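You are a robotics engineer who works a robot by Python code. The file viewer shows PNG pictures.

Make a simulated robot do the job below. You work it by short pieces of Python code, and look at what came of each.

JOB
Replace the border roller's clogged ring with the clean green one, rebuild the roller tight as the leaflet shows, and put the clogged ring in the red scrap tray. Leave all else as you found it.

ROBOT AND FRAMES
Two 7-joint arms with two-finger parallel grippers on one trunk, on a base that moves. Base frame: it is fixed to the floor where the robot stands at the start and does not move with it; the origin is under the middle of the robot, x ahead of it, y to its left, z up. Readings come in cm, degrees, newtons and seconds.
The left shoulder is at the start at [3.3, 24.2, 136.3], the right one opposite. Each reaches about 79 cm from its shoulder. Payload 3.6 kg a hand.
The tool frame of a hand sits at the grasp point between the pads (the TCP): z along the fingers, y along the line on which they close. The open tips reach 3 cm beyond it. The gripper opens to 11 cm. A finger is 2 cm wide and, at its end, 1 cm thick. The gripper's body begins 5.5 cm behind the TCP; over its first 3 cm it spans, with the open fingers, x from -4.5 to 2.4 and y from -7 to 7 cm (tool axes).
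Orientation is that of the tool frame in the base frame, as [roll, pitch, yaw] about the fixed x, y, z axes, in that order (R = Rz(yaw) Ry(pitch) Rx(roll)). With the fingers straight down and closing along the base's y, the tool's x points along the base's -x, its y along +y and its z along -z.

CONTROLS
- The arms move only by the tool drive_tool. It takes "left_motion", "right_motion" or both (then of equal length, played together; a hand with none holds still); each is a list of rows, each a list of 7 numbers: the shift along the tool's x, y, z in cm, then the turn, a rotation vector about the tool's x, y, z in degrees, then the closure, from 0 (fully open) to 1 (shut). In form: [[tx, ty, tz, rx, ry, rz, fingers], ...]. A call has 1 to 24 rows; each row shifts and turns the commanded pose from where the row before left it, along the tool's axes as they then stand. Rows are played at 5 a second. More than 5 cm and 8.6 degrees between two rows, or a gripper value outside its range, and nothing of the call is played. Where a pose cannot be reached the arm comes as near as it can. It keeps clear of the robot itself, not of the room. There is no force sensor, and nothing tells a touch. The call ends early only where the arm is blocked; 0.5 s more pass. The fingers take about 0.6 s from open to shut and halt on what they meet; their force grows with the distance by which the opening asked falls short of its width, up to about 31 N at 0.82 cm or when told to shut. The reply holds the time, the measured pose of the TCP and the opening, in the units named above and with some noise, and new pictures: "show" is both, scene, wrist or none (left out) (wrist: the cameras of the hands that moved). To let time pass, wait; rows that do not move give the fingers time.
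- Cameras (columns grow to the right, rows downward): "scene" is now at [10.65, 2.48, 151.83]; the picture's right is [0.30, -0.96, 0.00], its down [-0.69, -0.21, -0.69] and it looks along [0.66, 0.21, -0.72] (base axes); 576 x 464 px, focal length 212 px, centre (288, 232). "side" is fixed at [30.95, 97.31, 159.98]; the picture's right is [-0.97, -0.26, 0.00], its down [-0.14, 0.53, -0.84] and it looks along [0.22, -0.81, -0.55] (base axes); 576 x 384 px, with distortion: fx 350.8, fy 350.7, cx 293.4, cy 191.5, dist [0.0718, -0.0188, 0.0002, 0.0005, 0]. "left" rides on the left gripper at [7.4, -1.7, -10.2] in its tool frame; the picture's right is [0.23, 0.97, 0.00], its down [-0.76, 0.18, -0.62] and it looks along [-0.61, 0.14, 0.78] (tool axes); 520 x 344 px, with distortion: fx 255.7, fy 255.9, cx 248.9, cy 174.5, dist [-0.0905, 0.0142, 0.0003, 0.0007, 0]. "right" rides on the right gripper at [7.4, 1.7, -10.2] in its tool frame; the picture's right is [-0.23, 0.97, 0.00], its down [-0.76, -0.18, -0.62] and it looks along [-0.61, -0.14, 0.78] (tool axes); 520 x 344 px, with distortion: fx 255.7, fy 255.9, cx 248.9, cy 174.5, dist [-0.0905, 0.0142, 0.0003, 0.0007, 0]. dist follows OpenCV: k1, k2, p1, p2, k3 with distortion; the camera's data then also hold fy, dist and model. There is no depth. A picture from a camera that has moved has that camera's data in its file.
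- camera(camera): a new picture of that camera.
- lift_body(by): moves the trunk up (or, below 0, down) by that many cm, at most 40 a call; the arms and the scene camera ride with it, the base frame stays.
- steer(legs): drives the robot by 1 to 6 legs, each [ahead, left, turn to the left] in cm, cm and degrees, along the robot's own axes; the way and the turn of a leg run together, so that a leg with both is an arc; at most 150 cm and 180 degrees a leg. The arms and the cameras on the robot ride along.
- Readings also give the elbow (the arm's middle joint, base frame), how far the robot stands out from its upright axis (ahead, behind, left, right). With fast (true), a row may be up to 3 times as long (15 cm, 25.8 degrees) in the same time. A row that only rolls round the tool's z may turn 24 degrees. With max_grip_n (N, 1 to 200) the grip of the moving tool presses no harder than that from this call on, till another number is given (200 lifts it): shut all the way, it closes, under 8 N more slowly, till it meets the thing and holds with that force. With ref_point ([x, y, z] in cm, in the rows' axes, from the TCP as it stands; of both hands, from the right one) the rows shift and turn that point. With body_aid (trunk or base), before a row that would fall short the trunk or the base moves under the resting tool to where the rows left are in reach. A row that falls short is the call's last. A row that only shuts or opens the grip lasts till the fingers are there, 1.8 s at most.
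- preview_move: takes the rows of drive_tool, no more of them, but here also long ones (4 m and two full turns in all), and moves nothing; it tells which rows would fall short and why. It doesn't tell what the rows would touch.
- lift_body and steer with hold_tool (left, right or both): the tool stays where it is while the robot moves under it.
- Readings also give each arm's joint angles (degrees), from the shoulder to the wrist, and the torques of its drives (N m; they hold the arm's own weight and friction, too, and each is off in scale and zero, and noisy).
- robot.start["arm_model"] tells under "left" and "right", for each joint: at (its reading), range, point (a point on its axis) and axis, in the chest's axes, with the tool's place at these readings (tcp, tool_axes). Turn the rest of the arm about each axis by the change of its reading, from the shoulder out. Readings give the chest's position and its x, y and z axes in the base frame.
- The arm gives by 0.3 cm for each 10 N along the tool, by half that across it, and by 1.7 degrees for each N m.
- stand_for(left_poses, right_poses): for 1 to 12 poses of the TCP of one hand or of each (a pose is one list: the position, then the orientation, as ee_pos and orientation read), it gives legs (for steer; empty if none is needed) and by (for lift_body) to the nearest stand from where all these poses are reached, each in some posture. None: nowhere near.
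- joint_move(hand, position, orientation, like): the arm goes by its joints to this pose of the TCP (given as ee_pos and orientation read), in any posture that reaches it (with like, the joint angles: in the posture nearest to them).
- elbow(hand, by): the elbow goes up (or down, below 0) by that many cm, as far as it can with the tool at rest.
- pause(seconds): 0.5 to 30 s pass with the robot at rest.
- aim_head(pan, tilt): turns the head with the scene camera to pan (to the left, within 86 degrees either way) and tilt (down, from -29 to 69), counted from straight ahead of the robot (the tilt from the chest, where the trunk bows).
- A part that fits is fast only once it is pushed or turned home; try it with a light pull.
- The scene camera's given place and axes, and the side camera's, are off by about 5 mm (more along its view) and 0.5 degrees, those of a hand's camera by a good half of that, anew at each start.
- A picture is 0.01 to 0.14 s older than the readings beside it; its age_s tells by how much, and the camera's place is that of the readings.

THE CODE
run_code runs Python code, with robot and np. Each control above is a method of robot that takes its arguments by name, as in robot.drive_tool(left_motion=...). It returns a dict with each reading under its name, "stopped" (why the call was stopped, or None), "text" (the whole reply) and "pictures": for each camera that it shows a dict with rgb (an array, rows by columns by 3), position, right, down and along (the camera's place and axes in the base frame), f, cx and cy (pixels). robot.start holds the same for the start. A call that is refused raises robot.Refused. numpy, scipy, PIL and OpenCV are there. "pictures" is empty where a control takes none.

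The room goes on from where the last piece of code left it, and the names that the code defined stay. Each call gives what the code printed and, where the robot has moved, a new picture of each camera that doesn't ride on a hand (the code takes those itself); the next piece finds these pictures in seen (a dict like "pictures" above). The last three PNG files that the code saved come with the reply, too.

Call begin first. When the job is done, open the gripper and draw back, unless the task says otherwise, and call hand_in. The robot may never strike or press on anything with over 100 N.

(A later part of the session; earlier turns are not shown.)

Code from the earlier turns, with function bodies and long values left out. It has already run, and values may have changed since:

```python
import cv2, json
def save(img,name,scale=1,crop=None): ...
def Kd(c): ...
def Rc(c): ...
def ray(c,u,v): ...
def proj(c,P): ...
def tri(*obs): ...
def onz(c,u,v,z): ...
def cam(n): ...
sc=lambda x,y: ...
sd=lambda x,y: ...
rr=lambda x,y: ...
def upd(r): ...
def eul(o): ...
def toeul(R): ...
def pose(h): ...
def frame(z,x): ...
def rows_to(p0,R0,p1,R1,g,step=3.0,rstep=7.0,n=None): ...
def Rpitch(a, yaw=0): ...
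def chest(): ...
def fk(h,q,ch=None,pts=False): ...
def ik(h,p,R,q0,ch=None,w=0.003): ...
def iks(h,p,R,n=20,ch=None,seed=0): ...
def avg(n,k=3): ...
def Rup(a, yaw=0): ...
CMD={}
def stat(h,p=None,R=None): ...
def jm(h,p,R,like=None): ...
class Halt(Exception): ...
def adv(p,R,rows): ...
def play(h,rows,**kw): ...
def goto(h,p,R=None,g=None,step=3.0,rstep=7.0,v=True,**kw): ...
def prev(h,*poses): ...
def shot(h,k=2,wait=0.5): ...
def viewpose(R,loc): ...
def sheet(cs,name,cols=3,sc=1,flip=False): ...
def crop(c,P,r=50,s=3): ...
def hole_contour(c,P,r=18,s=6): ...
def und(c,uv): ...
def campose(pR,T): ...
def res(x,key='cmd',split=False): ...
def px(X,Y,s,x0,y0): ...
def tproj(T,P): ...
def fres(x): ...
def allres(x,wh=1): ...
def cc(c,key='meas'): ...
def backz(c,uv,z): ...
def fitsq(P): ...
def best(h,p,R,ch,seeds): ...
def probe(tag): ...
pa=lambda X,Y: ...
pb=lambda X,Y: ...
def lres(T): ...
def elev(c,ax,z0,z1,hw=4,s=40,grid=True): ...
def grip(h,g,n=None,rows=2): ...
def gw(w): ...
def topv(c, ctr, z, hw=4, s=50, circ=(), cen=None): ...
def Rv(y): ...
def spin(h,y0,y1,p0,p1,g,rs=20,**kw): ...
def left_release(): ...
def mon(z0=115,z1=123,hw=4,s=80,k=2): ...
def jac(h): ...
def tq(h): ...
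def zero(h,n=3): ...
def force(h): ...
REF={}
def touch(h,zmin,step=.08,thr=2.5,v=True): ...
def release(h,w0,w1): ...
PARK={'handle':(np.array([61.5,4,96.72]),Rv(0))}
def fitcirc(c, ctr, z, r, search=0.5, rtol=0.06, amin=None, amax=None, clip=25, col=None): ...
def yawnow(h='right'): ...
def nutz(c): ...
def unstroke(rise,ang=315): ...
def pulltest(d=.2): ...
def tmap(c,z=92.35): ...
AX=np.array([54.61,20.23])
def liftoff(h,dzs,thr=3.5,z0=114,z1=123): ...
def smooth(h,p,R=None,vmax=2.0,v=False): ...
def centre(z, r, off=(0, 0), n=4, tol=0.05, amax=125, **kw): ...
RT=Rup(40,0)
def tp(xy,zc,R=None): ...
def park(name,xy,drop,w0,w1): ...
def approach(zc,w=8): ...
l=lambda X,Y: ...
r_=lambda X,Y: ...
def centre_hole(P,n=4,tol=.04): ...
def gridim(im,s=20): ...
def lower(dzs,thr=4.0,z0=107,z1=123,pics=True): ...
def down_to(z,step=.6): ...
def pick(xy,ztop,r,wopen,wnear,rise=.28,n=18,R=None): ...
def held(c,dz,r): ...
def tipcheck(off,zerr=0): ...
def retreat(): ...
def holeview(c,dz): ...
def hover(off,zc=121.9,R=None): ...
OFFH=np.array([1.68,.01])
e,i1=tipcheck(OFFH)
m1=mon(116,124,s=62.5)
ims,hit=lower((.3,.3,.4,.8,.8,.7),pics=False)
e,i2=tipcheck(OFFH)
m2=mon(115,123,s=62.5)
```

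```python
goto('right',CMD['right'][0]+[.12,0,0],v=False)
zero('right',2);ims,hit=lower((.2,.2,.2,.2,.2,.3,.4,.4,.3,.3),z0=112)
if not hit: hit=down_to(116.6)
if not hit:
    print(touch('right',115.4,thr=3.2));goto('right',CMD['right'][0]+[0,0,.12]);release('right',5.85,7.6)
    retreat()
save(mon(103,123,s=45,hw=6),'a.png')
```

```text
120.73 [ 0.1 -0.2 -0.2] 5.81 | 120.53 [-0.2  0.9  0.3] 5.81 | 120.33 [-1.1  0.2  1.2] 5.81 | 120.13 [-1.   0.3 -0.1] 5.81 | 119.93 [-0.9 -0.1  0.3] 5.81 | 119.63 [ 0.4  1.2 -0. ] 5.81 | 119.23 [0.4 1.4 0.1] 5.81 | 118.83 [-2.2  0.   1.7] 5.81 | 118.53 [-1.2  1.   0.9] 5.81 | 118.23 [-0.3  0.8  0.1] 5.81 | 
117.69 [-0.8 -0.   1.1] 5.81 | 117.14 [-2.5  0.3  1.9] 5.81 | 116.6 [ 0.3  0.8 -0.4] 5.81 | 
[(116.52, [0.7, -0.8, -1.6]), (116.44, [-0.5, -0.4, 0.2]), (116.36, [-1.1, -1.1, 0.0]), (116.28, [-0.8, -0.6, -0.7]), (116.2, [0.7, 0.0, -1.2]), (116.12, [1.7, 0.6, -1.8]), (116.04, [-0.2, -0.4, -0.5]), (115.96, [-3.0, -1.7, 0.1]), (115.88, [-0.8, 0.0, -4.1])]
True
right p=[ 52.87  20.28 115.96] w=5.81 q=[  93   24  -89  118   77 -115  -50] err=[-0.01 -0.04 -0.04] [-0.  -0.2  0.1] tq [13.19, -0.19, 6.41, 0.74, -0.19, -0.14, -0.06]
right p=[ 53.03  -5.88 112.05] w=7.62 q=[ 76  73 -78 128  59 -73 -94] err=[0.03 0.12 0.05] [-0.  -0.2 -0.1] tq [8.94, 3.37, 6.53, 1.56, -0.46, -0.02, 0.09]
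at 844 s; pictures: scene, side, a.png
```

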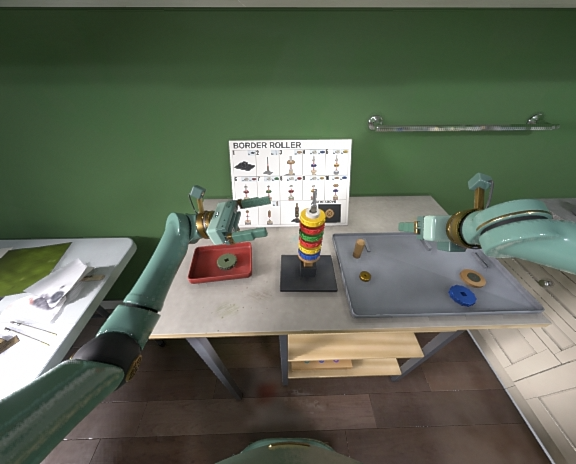

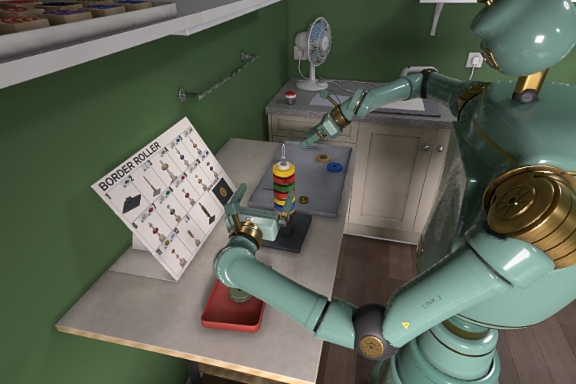

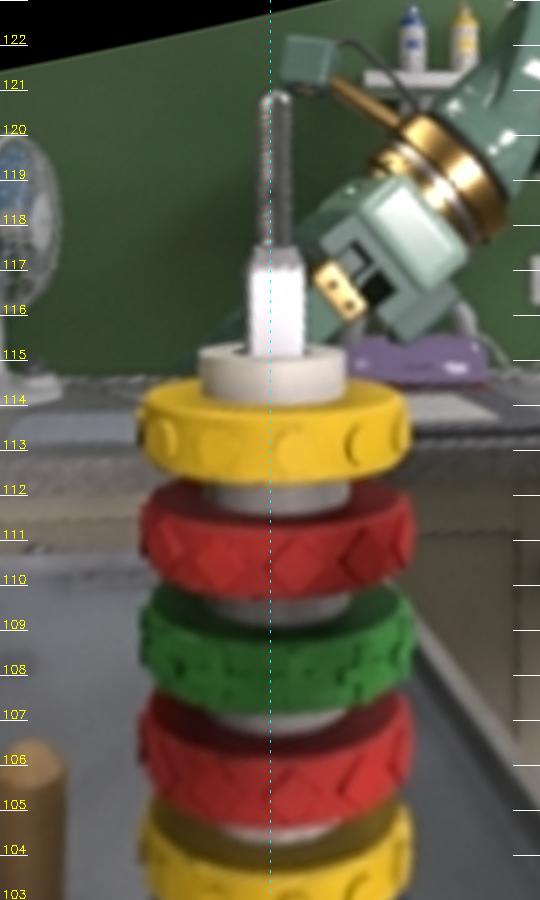

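```python
goto('right',[50,-13,121],RT,v=False)
q,e=ik('right',np.array([48,-15,120.]),Rv(0),np.array([115,60,-105,100,-116,108,5.]));print(q.round(),e)
jm('right',[48,-15,120],Rv(0),q)
def pickv(xy,ztop,r,wopen,wnear,zg,n=18,R=None,amax=125):
    R=Rv(0) if R is None else R
    goto('right',[*xy,106],R,g=gw(wopen),v=False);goto('right',[*xy,98.5],R,step=2,v=False)
    centre(ztop,r,amax=amax,n=2,tol=.1)
    goto('right',[*CMD['right'][0][:2],zg+.3],step=1,v=False);goto('right',[*CMD['right'][0][:2],zg],v=False)
    c,o=centre(ztop,r,amax=amax,tol=.06);stat('right')
    grip('right',gw(wnear));zero('right',1)
    print('grip',grip('right',1,7,3),grip('right',1,n,2),force('right'))
    smooth('right',CMD['right'][0]+[0,0,7]);c2=shot('right',2);return c,c2
print(PARK)
c1,c2=pickv([46.8,-21],93.7,2.82,7.5,6.8,95.55)
def holev(c,dz,hw=1.25):
    p=c['cmd'][0];return gridim(topv(cc(c,'cmd'),p[:2],p[2]+dz,hw=hw,s=int(250/hw)))
sheet([c1,c2],'a.png',cols=2,sc=1.5);sheet([holev(c2,-1.8),holev(REF['blue_off'],-1.8)],'b.png',cols=2)
```

```text
[ 124.   66. -110.   95. -118.  120.  -13.] 0.0012142211305537086
right p=[ 48.02 -14.98 120.07] w=7.62 q=[ 124   66 -109   95 -118  120  -13] err=[0.02 0.02 0.07] [-0.1  0.2 -0.2] tq [11.94, -4.94, 7.13, -0.45, 0.04, 0.02, 0.0]
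{'handle': (array([61.5 ,  4.  , 96.72]), array([[ 1.000000e+00,  0.000000e+00,  6.123234e-17],
       [ 0.000000e+00, -1.000000e+00,  0.000000e+00],
       [ 6.123234e-17,  0.000000e+00, -1.000000e+00]])), 'nut': (array([53.  ,  3.5 , 95.42]), array([[ 1.000000e+00,  0.000000e+00,  6.123234e-17],
       [ 0.000000e+00, -1.000000e+00,  0.000000e+00],
       [ 6.123234e-17,  0.000000e+00, -1.000000e+00]])), 'disc': (array([ 52.5 , -27.5 ,  95.52]), array([[ 1.000000e+00,  0.000000e+00,  6.123234e-17],
       [ 0.000000e+00, -1.000000e+00,  0.000000e+00],
       [ 6.123234e-17,  0.000000e+00, -1.000000e+00]])), 'blue': (array([ 46.8 , -21.  ,  95.34]), array([[ 1.000000e+00,  0.000000e+00,  6.123234e-17],
       [ 0.000000e+00, -1.000000e+00,  0.000000e+00],
       [ 6.123234e-17,  0.000000e+00, -1.000000e+00]])), 'yel': (array([ 55.35850407, -16.        ,  95.095348  ]), array([[ 0.64278761,  0.        ,  0.76604444],
       [ 0.        , -1.        ,  0.        ],
       [ 0.76604444,  0.        , -0.64278761]])), 'red': (array([55.35850407, -6.3       , 95.175348  ]), array([[ 0.64278761,  0.        ,  0.76604444],
       [ 0.        , -1.        ,  0.        ],
       [ 0.76604444,  0.        , -0.64278761]])), 'sp': (array([ 46.85850407, -12.        ,  95.395348  ]), array([[ 0.64278761,  0.        ,  0.76604444],
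       [ 0.        , -1.        ,  0.        ],
       [ 0.76604444,  0.        , -0.64278761]]))}
 centre err [ 0.097 -0.063] r 2.77
 centre err [0.027 0.054] r 2.788
 centre err [-0.161  0.228] r 2.817
 centre err [-0.126  0.045] r 2.83
 centre err [-0.044  0.057] r 2.812
 centre err [-0.016 -0.027] r 2.826
right p=[ 46.67 -20.87  95.5 ] w=7.54 q=[  90   70 -110   89 -113   78   -2] err=[ 0.03 -0.06 -0.05] [-0.1  0.2 -0.3] tq [10.45, 0.46, 6.57, -0.45, 0.08, 0.04, 0.07]
grip 5.87 5.86 [-1.1 -0.3 -1.6]
at 864 s; pictures: scene, side, a.png, b.png
```

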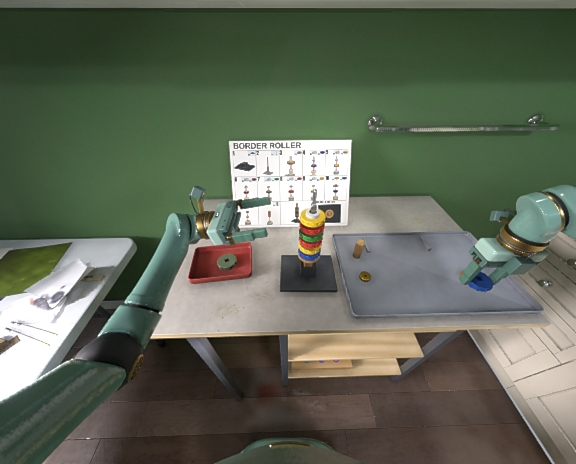

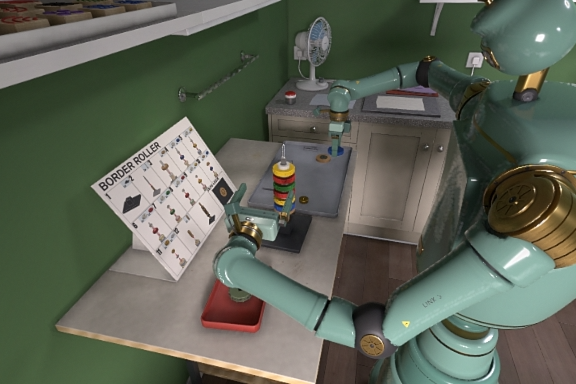

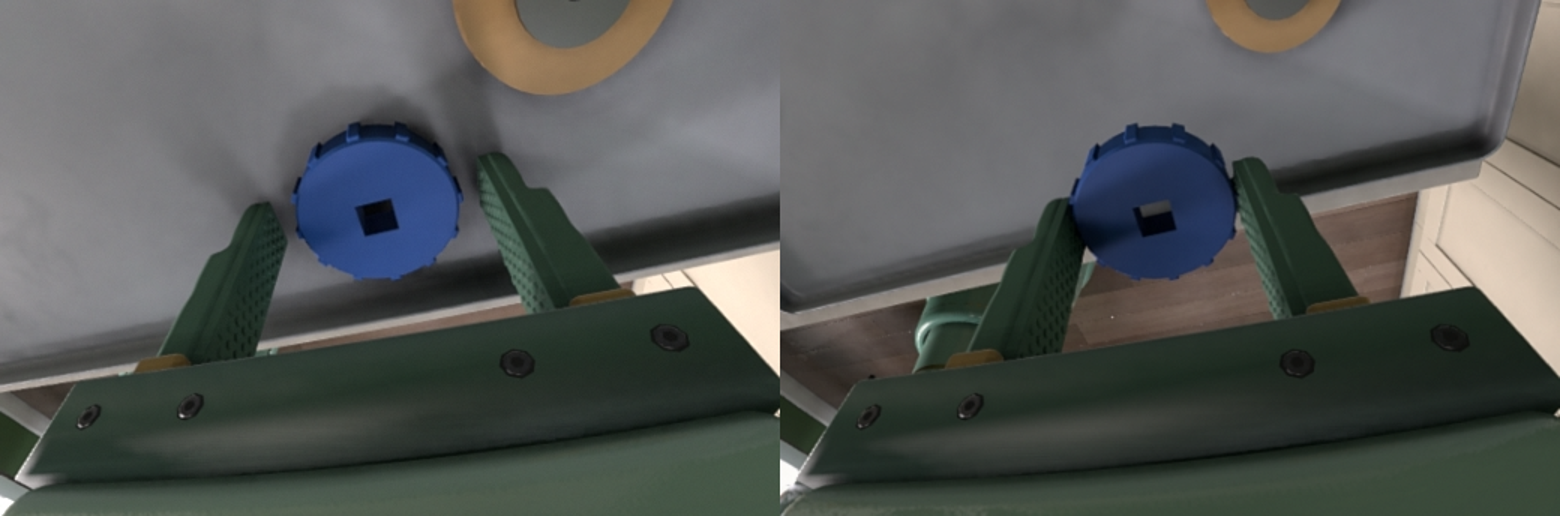

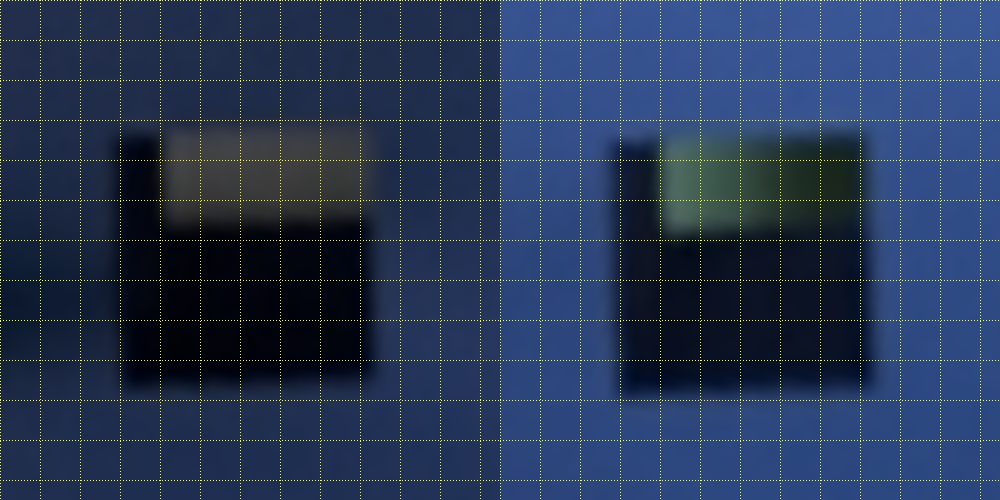

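```python
def hoverv(off,z,R=None):
    R=Rv(0) if R is None else R
    smooth('right',[50,-8,120],R,vmax=2.5);smooth('right',[54,12,127],R,vmax=2.5);t=AX+[0.03,.03]-off
    smooth('right',[*t,126.5],R);smooth('right',[*t,z],R,v=True)
def below(z,r,off,amin=95):
    c=shot('right',2);k=cc(c,'cmd');p=CMD['right'][0];t=p[:2]+off
    o=fitcirc(k,t,z,r,search=.4,rtol=.02,amin=amin,amax=180,clip=60);im=topv(k,t,z,hw=4,s=62.5,circ=(o[1],),cen=o[0]);cv2.drawMarker(im,(250,250),(255,0,0),cv2.MARKER_CROSS,20)
    print('below err',(o[0]-t).round(3),round(o[1],3),'meas-cmd',(pose('right')[0]-p).round(2));return o[0]-t,im
OFFH=np.array([-.03,.02])
hoverv(OFFH,124.7)
e,i1=below(115.3,1.61,OFFH,amin=115);e,i2=below(114.3,2.82,OFFH,amin=90);m1=mon(116,124,s=62.5)
sheet([i1,i2,m1],'a.png',cols=3)
```

```text
right p=[ 54.48  20.13 124.63] w=5.86 q=[ 116   12  -96   70 -109  118   17] err=[-0.19 -0.11 -0.07] [-0.1 -0.2 -0.2] tq [14.81, 0.48, 5.85, -1.82, 0.02, -0.14, -0.03]
below err [0.036 0.107] 1.609 meas-cmd [-0.16 -0.09 -0.12]
below err [0.013 0.096] 2.853 meas-cmd [-0.15 -0.1  -0.11]
at 874 s; pictures: scene, side, a.png
```

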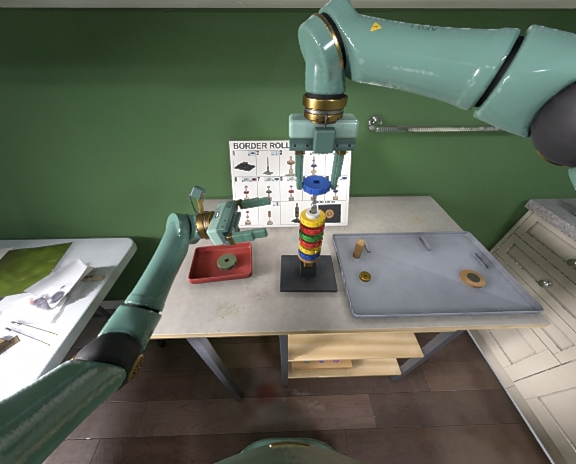

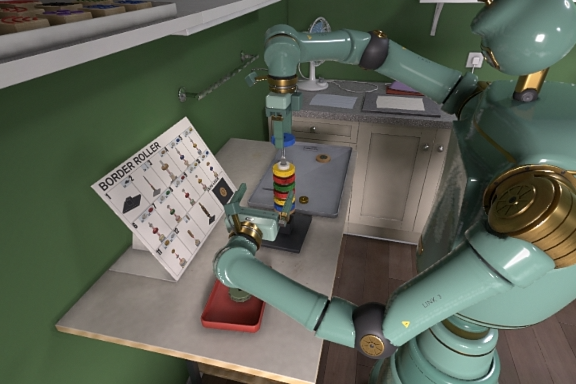

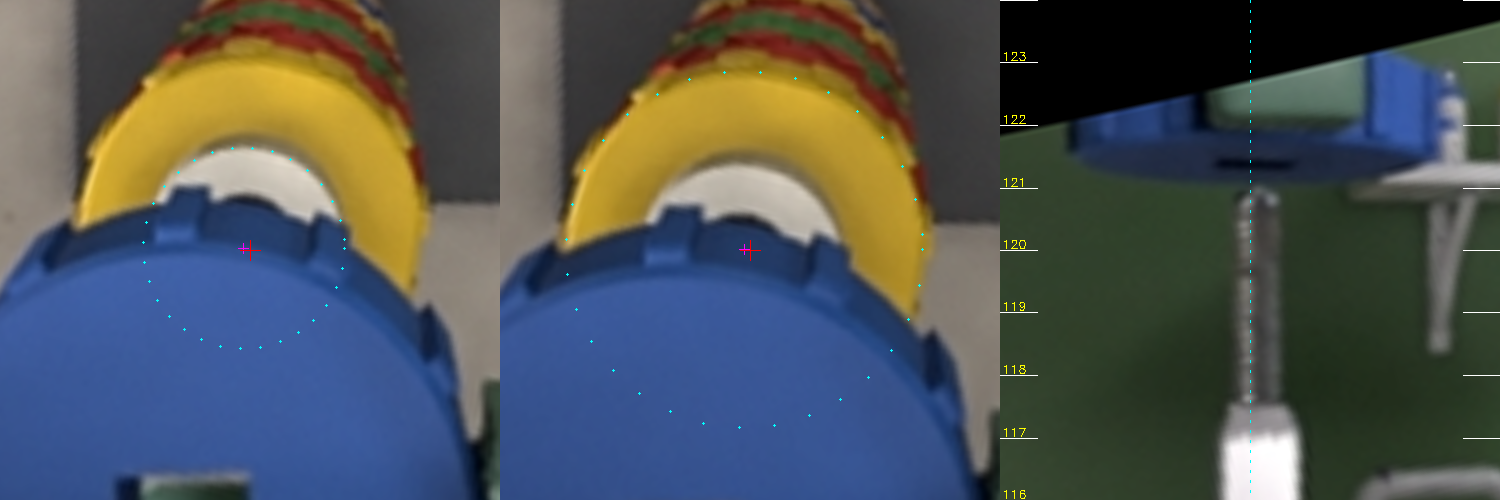

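```python
goto('right',CMD['right'][0]+[0,.06,-.1],v=False)
zero('right',2);ims,hit=lower((.3,.3,.4,.8,.8,.8),pics=False)
e,i2=tipcheck(OFFH);m2=mon(115,123,s=62.5)
sheet([i2,m2],'a.png',cols=2)
```

```text
124.3 [ 0.4  0.8 -0.9] 5.86 | 124.0 [ 0.1 -0.2 -0.5] 5.86 | 123.6 [-0.2  0.1 -0.1] 5.86 | 122.8 [0.3 0.3 0.1] 5.86 | 122.0 [0.3 0.  0.7] 5.86 | 121.2 [ 0.2 -0.3  1.4] 5.86 | 
tip err [ 0.7   -0.055] meas-cmd [-0.04  0.01  0.01]
at 880 s; pictures: scene, side, a.png
```

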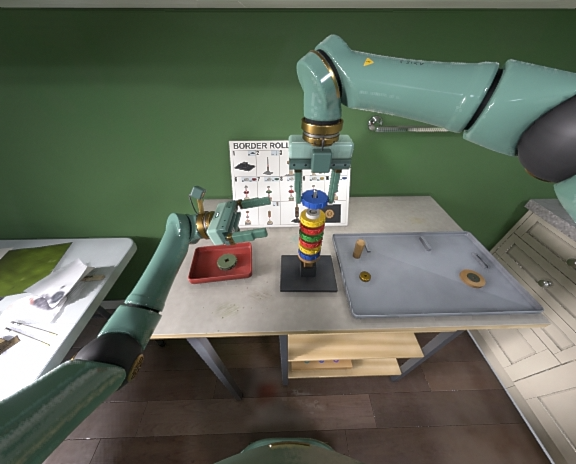

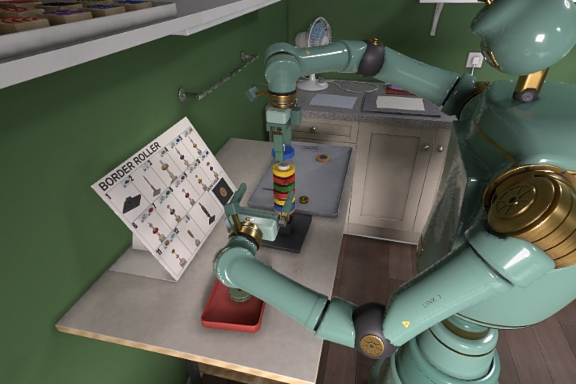

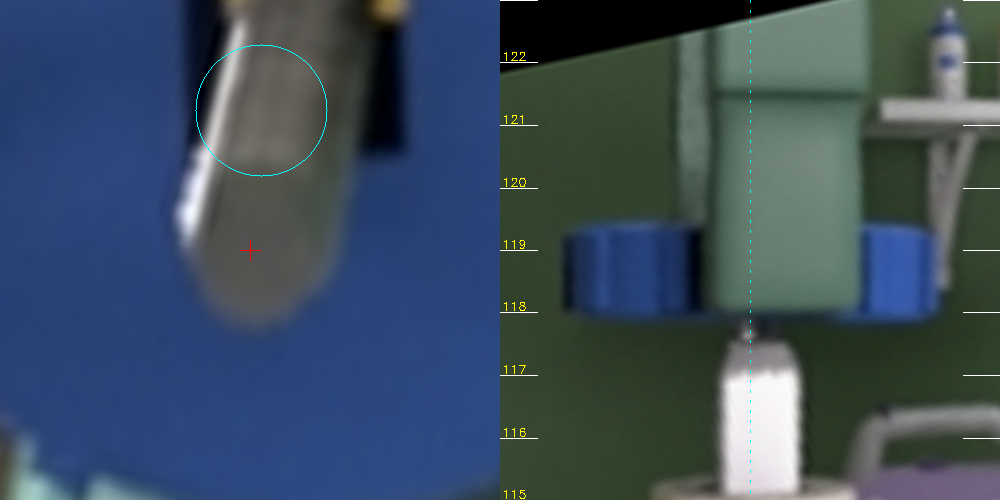

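```python
goto('right',CMD['right'][0]+[-.12,-.03,0],v=False)
zero('right',2);ims,hit=lower((.3,.2,.2,.2,.2,.3,.4,.5),z0=112)
if not hit:
    print(touch('right',117.9,thr=3.0));goto('right',CMD['right'][0]+[0,0,.12]);release('right',5.85,7.6)
    goto('right',[*CMD['right'][0][:2],126.5],step=2,v=False)
    save(mon(108,123,s=60,hw=5),'a.png')
    goto('right',[53,0,124],v=False)
    c1,c2=pickv([52.45,-27.45],93.4,3.0,7.6,6.9,95.58)
    p=c2['cmd'][0];k=cc(c2,'cmd')
    od=fitcirc(k,p[:2],p[2]-2.18,3.0,amax=125);ow=fitcirc(k,p[:2],p[2]-1.93,1.6,amax=125);oh=fitcirc(k,p[:2],p[2]-1.93,.43,search=.3,rtol=.03,clip=80)
    print('disc',od[0]-p[:2],od[1],'washer',ow[0]-p[:2],ow[1],'hole',oh[0]-p[:2],oh[1])
    sheet([c1,c2],'b.png',cols=2,sc=1.5);sheet([holev(c2,-1.93),holev(REF['disc_off'],-2.05)],'c.png',cols=2)
else: save(mon(108,123,s=60,hw=5),'a.png')
```

```text
120.9 [ 0.4  1.1 -0.5] 5.86 | 120.7 [0.4 0.2 0.3] 5.86 | 120.5 [ 0.4  0.2 -0. ] 5.86 | 120.3 [ 0.1 -0.9 -0.5] 5.86 | 120.1 [ 0.1 -0.5 -0.6] 5.86 | 119.8 [ 0.3 -0.1 -0.6] 5.86 | 119.4 [-0.3 -0.3 -0.7] 5.86 | 118.9 [ 0.4 -0.5 -0.5] 5.86 | 
[(118.82, [0.5, 0.8, -1.1]), (118.74, [-0.2, -0.2, 0.2]), (118.66, [-0.2, 0.6, -0.2]), (118.58, [-0.1, 0.9, 0.1]), (118.5, [-0.3, 0.4, -0.8]), (118.42, [0.3, 0.8, -0.8]), (118.34, [-0.3, 0.8, -1.4]), (118.26, [-0.0, 1.1, -1.8]), (118.18, [-0.0, 1.4, -4.1])]
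True
right p=[ 54.44  20.28 118.55] w=5.86 q=[ 110   14  -96   75 -112  111   24] err=[-0.11  0.01  0.25] [-0.1 -0.2 -0.2] tq [14.29, -0.28, 5.47, -1.39, 0.2, 0.04, -0.05]
 centre err [-0.093  0.145] r 2.952
 centre err [0.044 0.058] r 2.961
 centre err [0.17  0.002] r 2.953
 centre err [-0.005  0.024] r 2.967
right p=[ 52.38 -27.57  95.53] w=7.64 q=[  87   60 -107   59 -104   80  -24] err=[-0.12 -0.22 -0.05] [ 0.   0.1 -0.1] tq [12.86, 1.55, 5.06, -0.55, 0.06, -0.04, 0.01]
grip 5.94 5.9 [-0.2 -0.1 -0.4]
disc [ 0.03187312 -0.00039392] 2.950760499192168 washer [-0.02217622 -0.07780044] 1.5890000705327134 hole [-0.04155792 -0.05291051] 0.42211279051143136
at 911 s; pictures: scene, side, a.png, b.png, c.png
```

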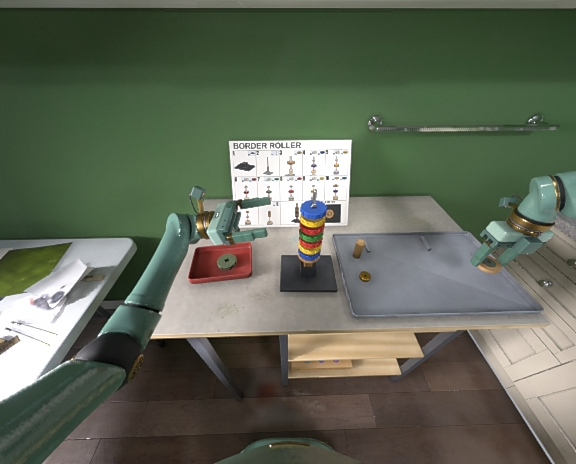

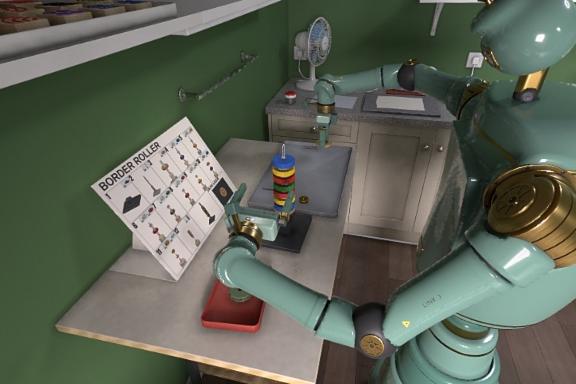

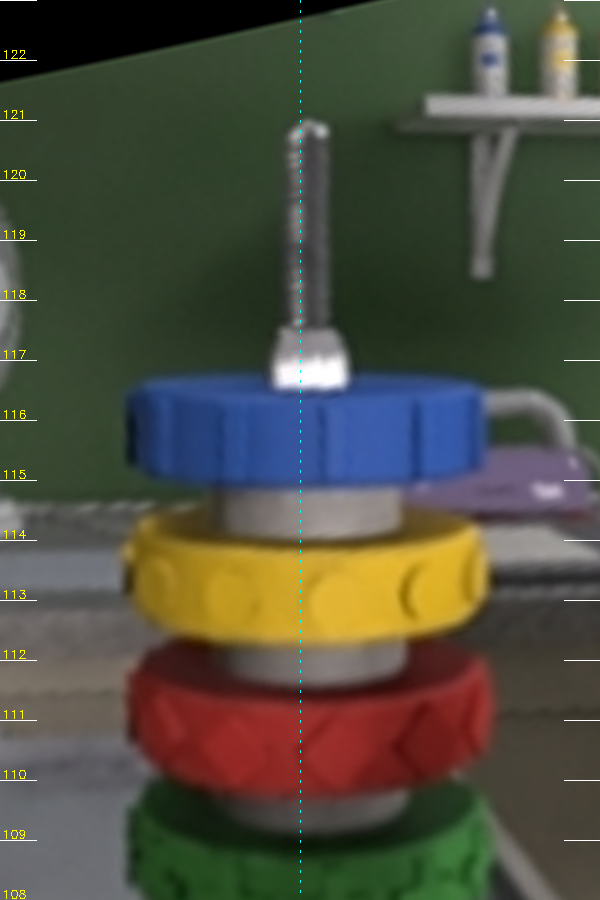

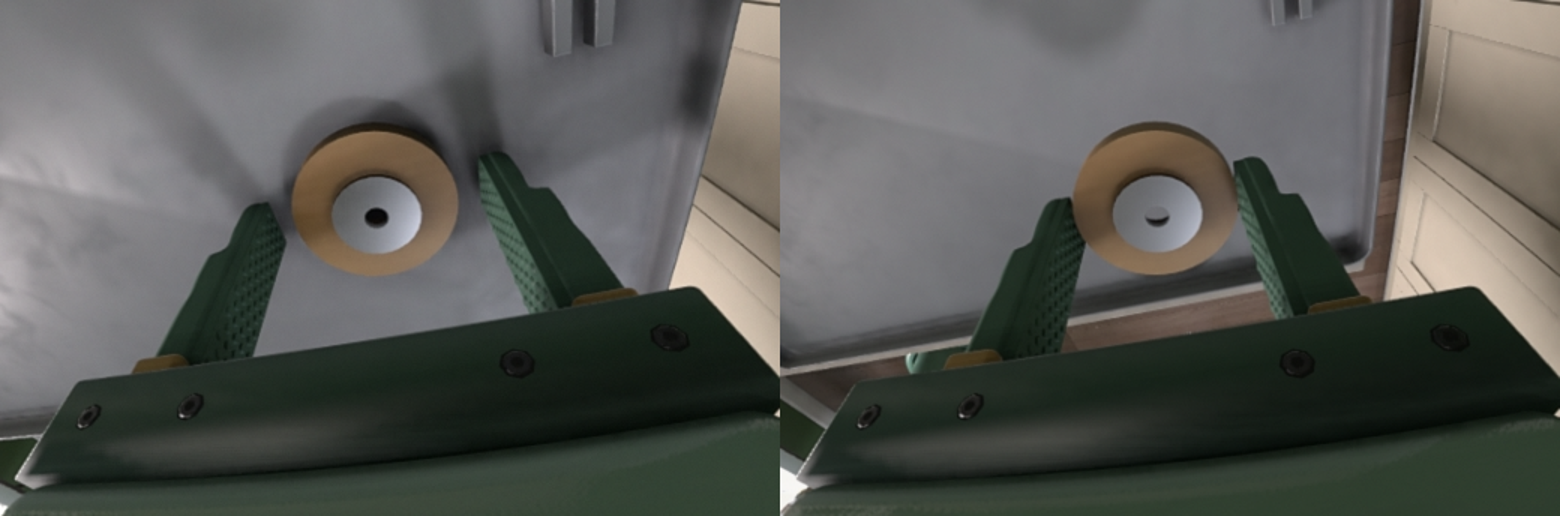

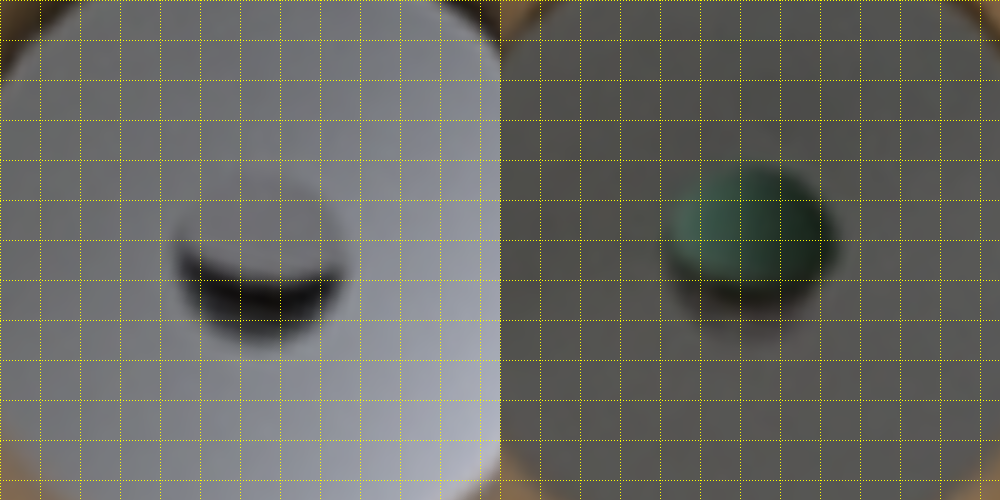

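```python
MON=(np.array([54.8,31.5,117.2]),Rup(-12,-90))
goto('left',*MON)
OFFH=np.array([-.14,-.03])
smooth('right',[52,-22,112],Rv(0),vmax=2)
hoverv(OFFH,124.9)
e,i1=below(116.65,2.82,OFFH,amin=90);m1=mon(117,125,s=62.5)
sheet([i1,m1],'a.png',cols=2)
```

```text
left p=[ 54.76  31.39 117.37] w=10.97 q=[ 39  12 -15  82 141 -86 136] err=[-0.04 -0.11  0.17] [ 0.1  0.1 -0.1] tq [15.89, 0.84, 1.68, 4.69, 0.7, 0.45, 0.01]
right p=[ 54.74  20.04 124.81] w=5.9 q=[ 116   12  -96   68 -110  119   16] err=[-0.04 -0.25 -0.09] [ 0.1  0.2 -0.1] tq [16.22, 1.62, 6.46, -1.69, 0.06, -0.08, 0.03]
below err [0.273 0.174] 2.802 meas-cmd [-0.03 -0.27 -0.07]
at 923 s; pictures: scene, side, a.png
```

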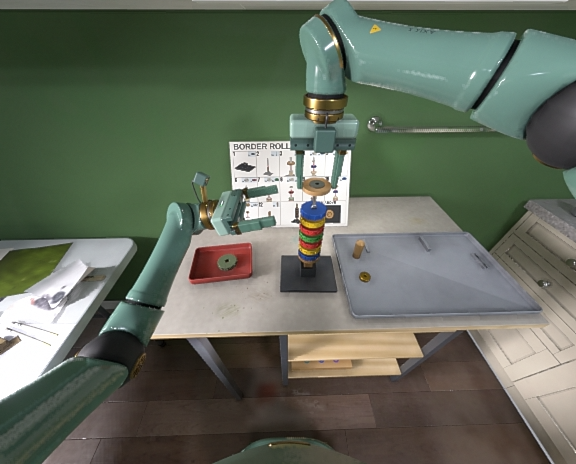

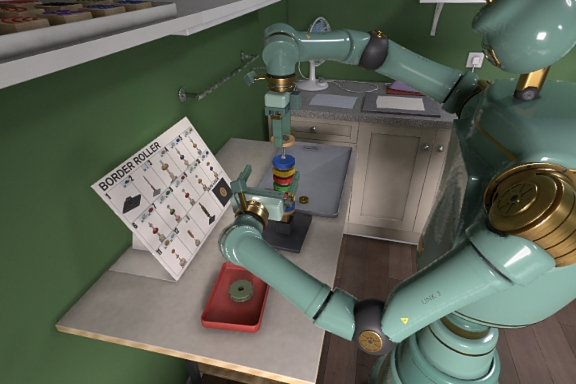

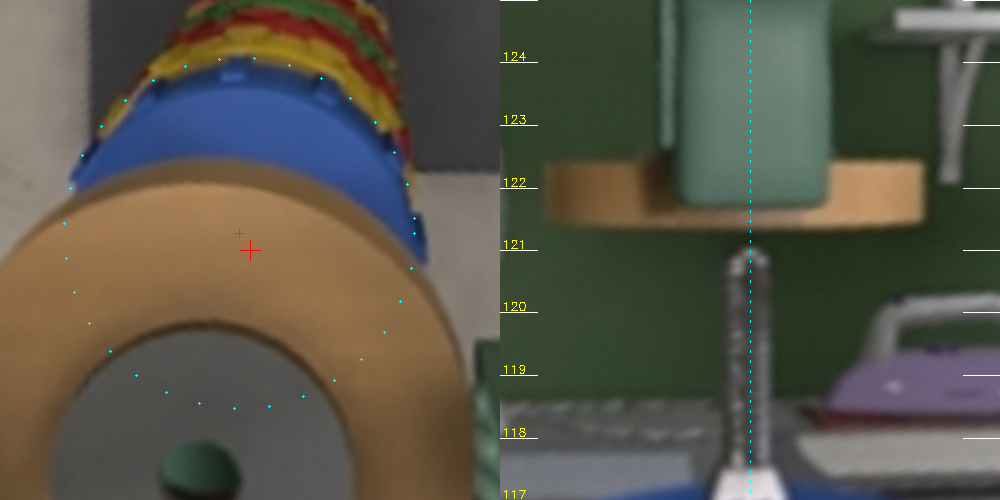

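```python
goto('right',CMD['right'][0]+[-.14,.14,-.2],v=False)
zero('right',2);ims,hit=lower((.3,.3,.3),pics=False)
def look(dz):
    c=shot('right',3);p=CMD['right'][0];k=cc(c,'cmd')
    a=gridim(topv(k,p[:2]+OFFH,p[2]+dz,hw=1.25,s=200));b=topv(k,p[:2]+OFFH,121.05,hw=1.25,s=200);cv2.circle(b,(250,250),66,(0,255,255),1)
    stat('right');sheet([a,b,mon(117,125,s=62.5)],'a.png',cols=3)
look(-2.15)
```

```text
124.4 [-0.2 -0.6  0.1] 5.9 | 124.1 [-0.4 -0.4 -0.4] 5.9 | 123.8 [-0.   0.3 -0.1] 5.9 | 
right p=[ 54.75  20.24 123.82] w=5.9 q=[ 114   12  -96   70 -111  118   18] err=[ 0.11 -0.19  0.02] [ 0.   0.2 -0. ] tq [16.7, 1.39, 6.67, -1.42, 0.02, 0.05, 0.05]
at 927 s; pictures: scene, side, a.png
```

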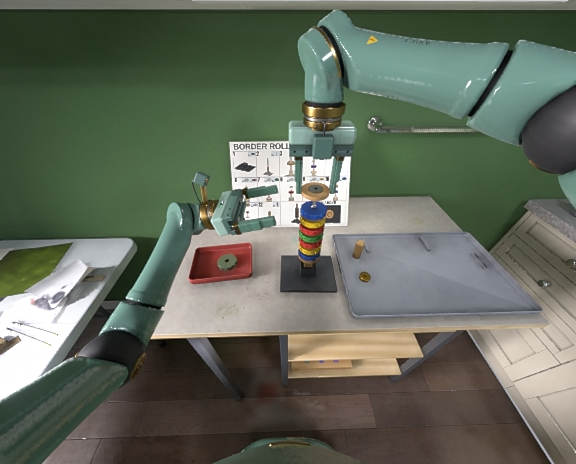

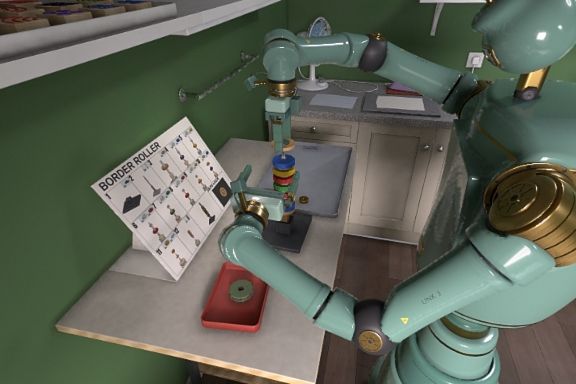

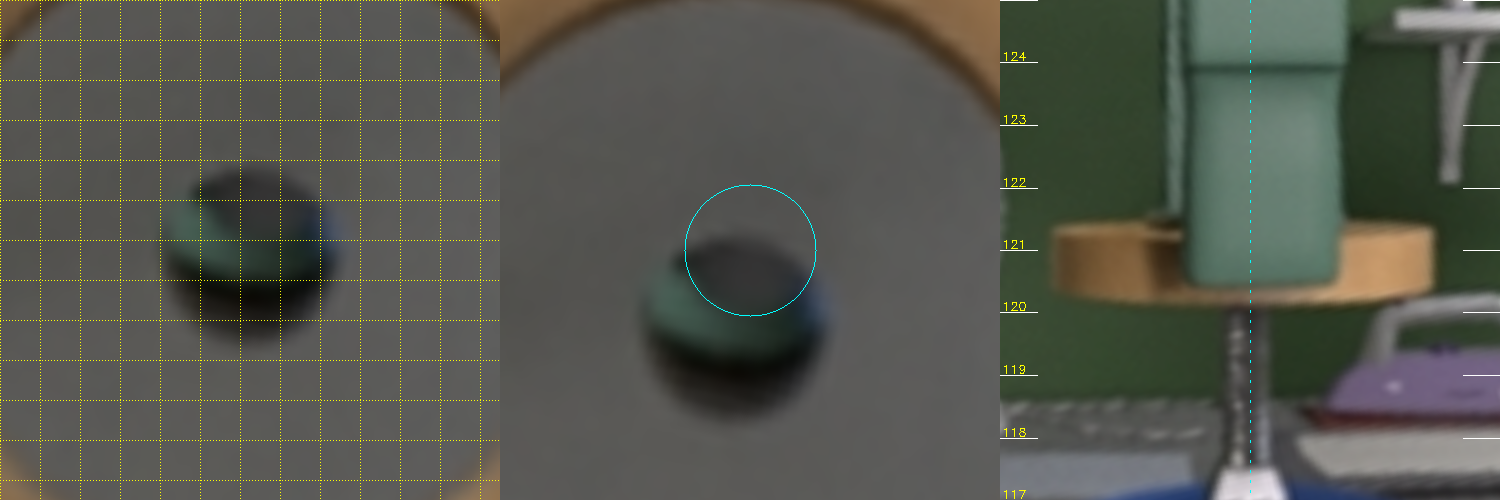

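```python
ims=[];ims2=[]
for i in range(4):
    lower((.1,.1),pics=False);c=shot('right',2,wait=0);p=CMD['right'][0]
    ims.append(topv(cc(c,'cmd'),p[:2]+OFFH,p[2]-2.15,hw=2,s=100));ims2.append(mon(118.5,123.5,hw=2.5,s=80))
sheet(ims+ims2,'a.png',cols=4)
```

```text
123.7 [ 0.   0.3 -0.6] 5.9 | 123.6 [-0.1 -0.2 -0.2] 5.9 | 
123.5 [ 0.1  0.2 -0.8] 5.9 | 123.4 [ 0.1 -0.5 -0.6] 5.9 | 
123.3 [ 0.3 -0.5 -0.7] 5.9 | 123.2 [ 0.  -0.9  0.7] 5.9 | 
123.1 [-0.4  0.1 -0.2] 5.9 | 123.0 [-0.1 -0.2  0.2] 5.9 |
at 931 s; pictures: scene, side, a.png
```

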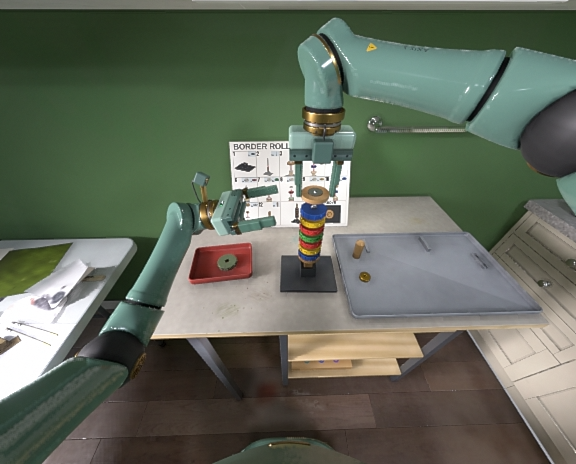

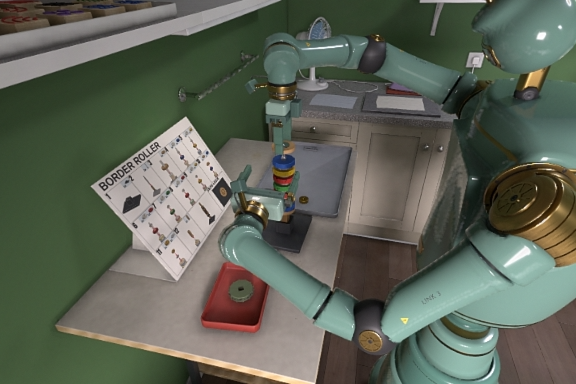

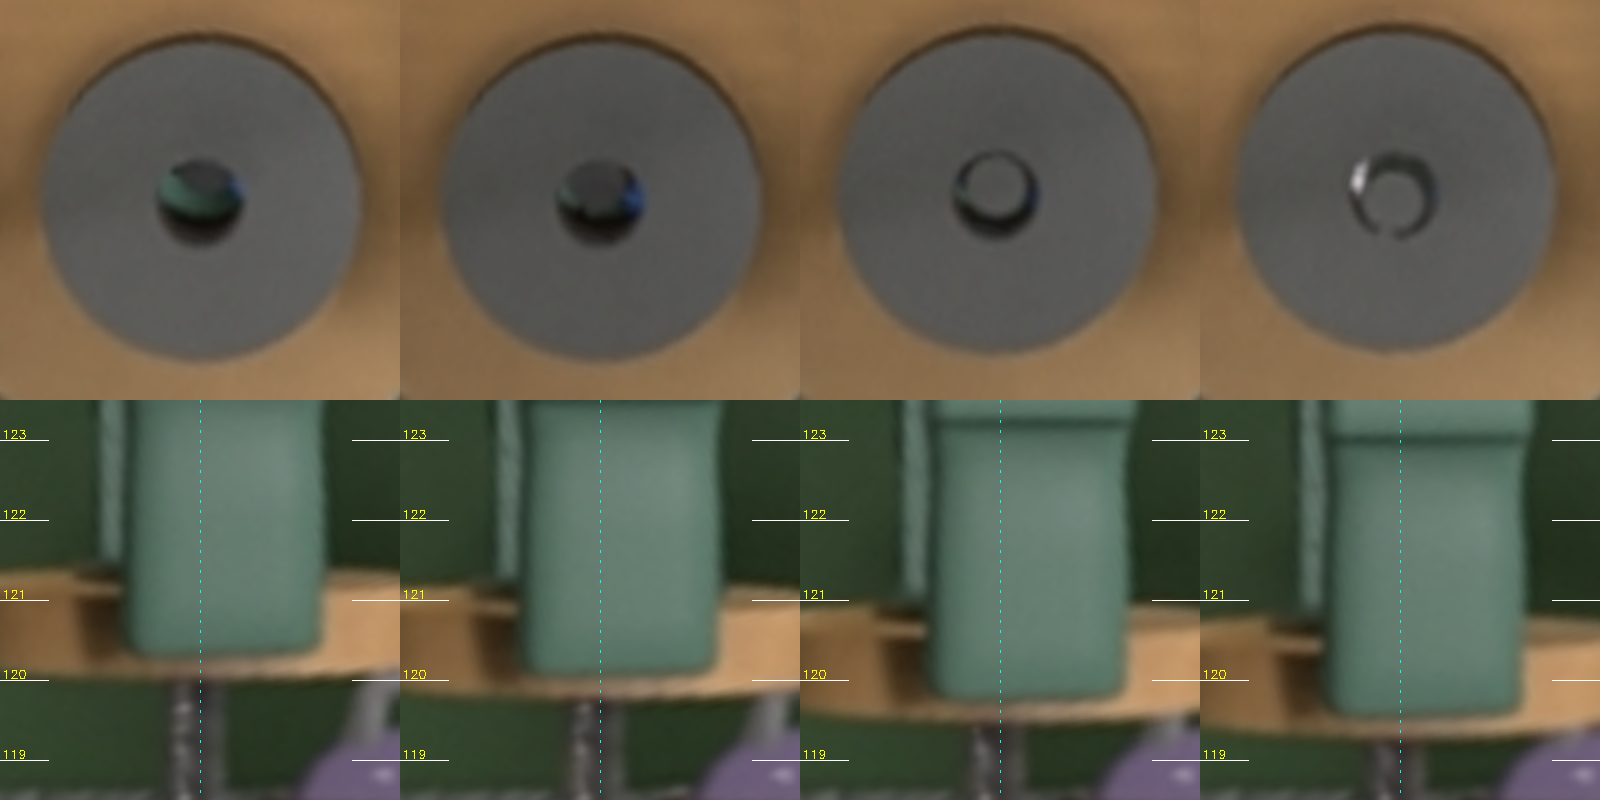

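```python
zero('right',1);ims,hit=lower((.4,.4,.4,.4),pics=False);i1=mon(114,122,s=62.5)
ims,hit=lower((.2,.2,.2,.2,.2),pics=False)
if not hit:
    print(touch('right',119.5,thr=3.0));goto('right',CMD['right'][0]+[0,0,.12]);release('right',5.9,7.6)
    goto('right',[*CMD['right'][0][:2],126],step=2,v=False)
    sheet([i1,mon(114,122,s=62.5)],'a.png',cols=2)
    REF['disc_back']=shot('right',2)
    goto('right',[53.5,6,125],v=False)
    c1,c2=pickv([53,3.5],93.55,1.55,5.0,4.2,95.5,n=20)
    p=c2['cmd'][0];k=cc(c2,'cmd')
    sheet([c1,c2],'b.png',cols=2,sc=1.5);sheet([holev(c2,-1.85,2),holev(REF['nut_off'],-1.85,2)],'c.png',cols=2)
else: sheet([i1,mon(114,122,s=62.5)],'a.png',cols=2)
```

```text
122.6 [ 0.5  0.3 -0.7] 5.9 | 122.2 [ 0.3  0.2 -0. ] 5.9 | 121.8 [ 0.  -0.5 -1.1] 5.9 | 121.4 [ 0.  -0.2 -1.1] 5.9 | 
121.2 [ 0.4  0.1 -1.1] 5.9 | 121.0 [-0.4 -0.1 -0.9] 5.9 | 120.8 [-0.1 -0.3 -0.9] 5.9 | 120.6 [ 0.  -0.3 -1.7] 5.9 | 120.4 [ 0.7  0.5 -1.3] 5.9 | 
[(120.32, [0.4, -0.2, -0.1]), (120.24, [0.0, -0.3, -1.1]), (120.16, [0.8, -0.1, -0.3]), (120.08, [0.1, -0.8, 0.4]), (120.0, [0.3, -0.5, -0.0]), (119.92, [0.4, -0.5, -3.0]), (119.84, [0.3, -1.0, -2.6]), (119.76, [0.1, 0.2, -6.6])]
True
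right p=[ 54.71  20.29 120.02] w=5.9 q=[ 110   14  -96   73 -112  114   22] err=[ 0.07 -0.14  0.14] [ 0.1  0.2 -0.1] tq [14.82, 0.3, 5.24, -1.09, 0.1, 0.03, -0.09]
 centre err [0.137 0.284] r 1.567
 centre err [-0.024  0.039] r 1.56
 centre err [0.038 0.023] r 1.543
right p=[53.03  3.49 95.71] w=4.99 q=[  85   39 -102   87 -121   86   26] err=[-0.07 -0.21  0.21] [ 0.   0.1 -0.1] tq [15.02, 0.61, 6.97, 0.8, 0.06, -0.01, -0.02]
grip 2.93 2.91 [-1.9  0.3 -0.5]
at 959 s; pictures: scene, side, a.png, b.png, c.png
```

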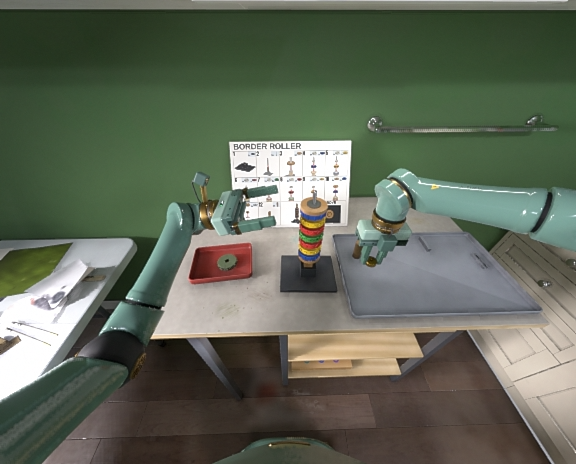

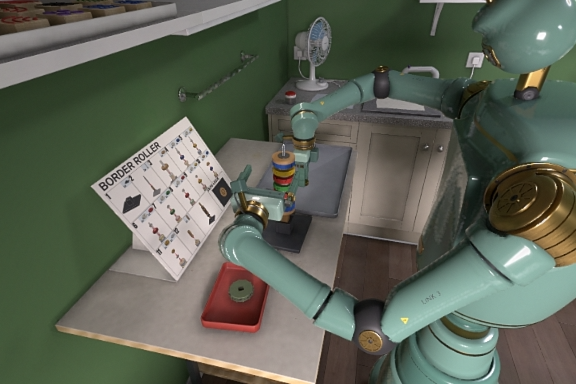

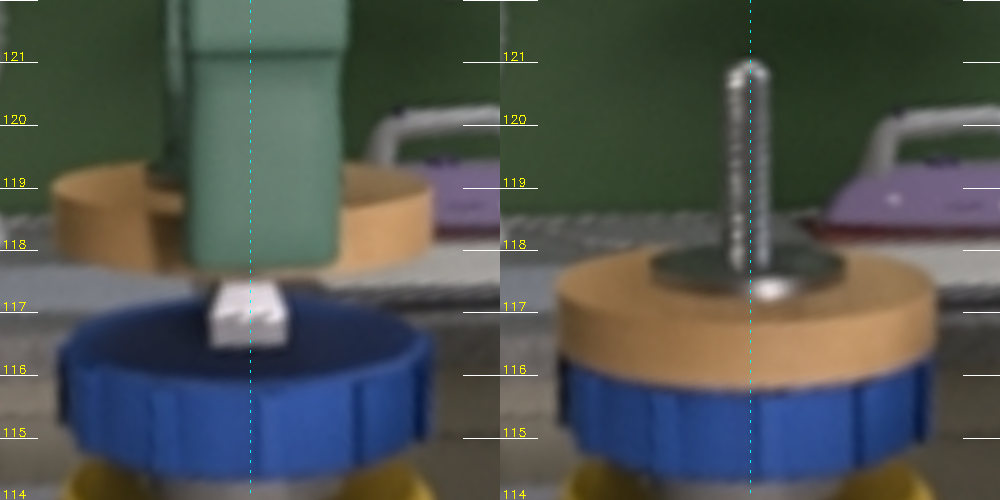

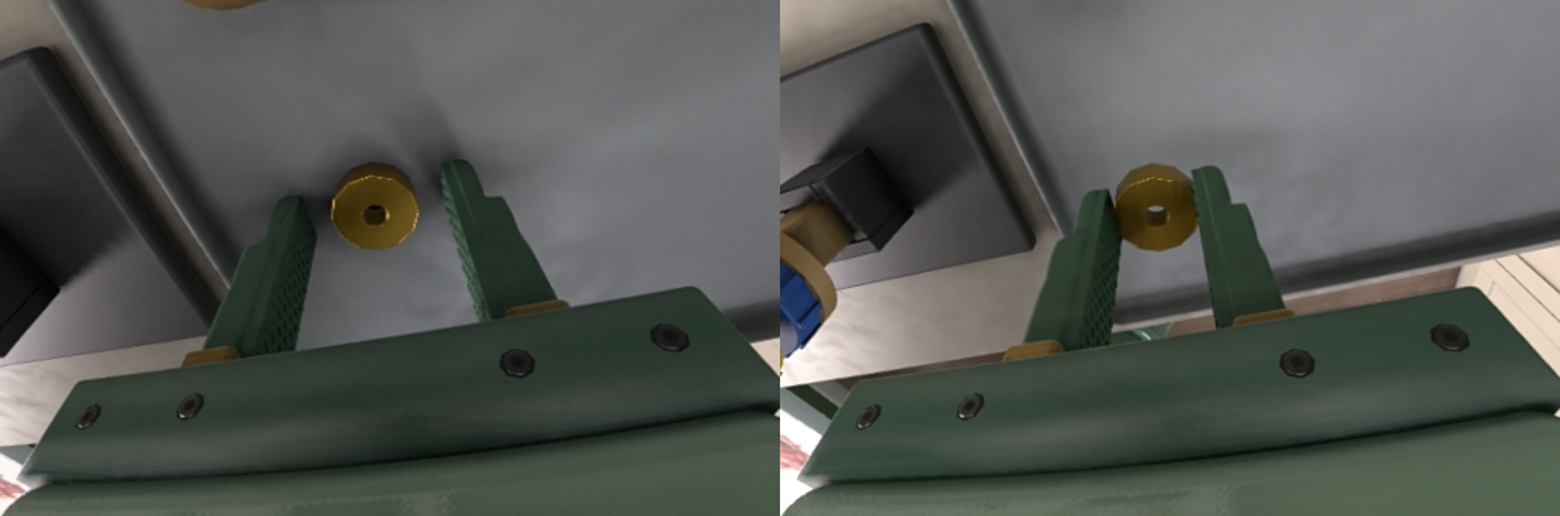

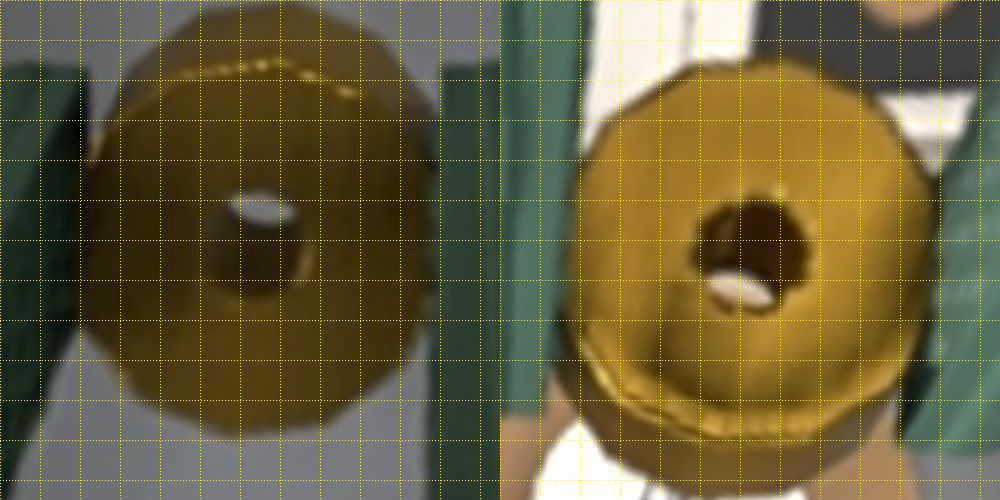

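```python
smooth('right',[53.5,5,124],Rv(0),vmax=3);smooth('right',[*AX,126.5],Rv(0),vmax=3)
spin('right',0,175,[0,0,0],[0,0,0],1)
OFFH=np.array([.08,.03])
smooth('right',[*(AX+[.02,.03]-OFFH),124.75],Rv(175),v=True)
e,i1=below(117.85,1.6,OFFH,amin=100);e,i2=below(117.6,3.0,OFFH,amin=70);m1=mon(117,125,s=62.5)
sheet([i1,i2,m1],'a.png',cols=3);save(mon(119.5,123.5,hw=2.5,s=160),'b.png')
```

```text
right p=[ 54.55  20.12 124.75] w=2.9 q=[ 122   12 -105   69  -98  112 -157] err=[-0.   -0.11  0.  ] [-0.2  0.1  0.3] tq [16.35, 1.68, 6.46, -1.72, 0.15, 0.03, -0.02]
below err [-0.06   0.277] 1.604 meas-cmd [-0.01 -0.12  0.02]
below err [-0.2    0.334] 2.973 meas-cmd [-0.   -0.12  0.02]
at 968 s; pictures: scene, side, a.png, b.png
```

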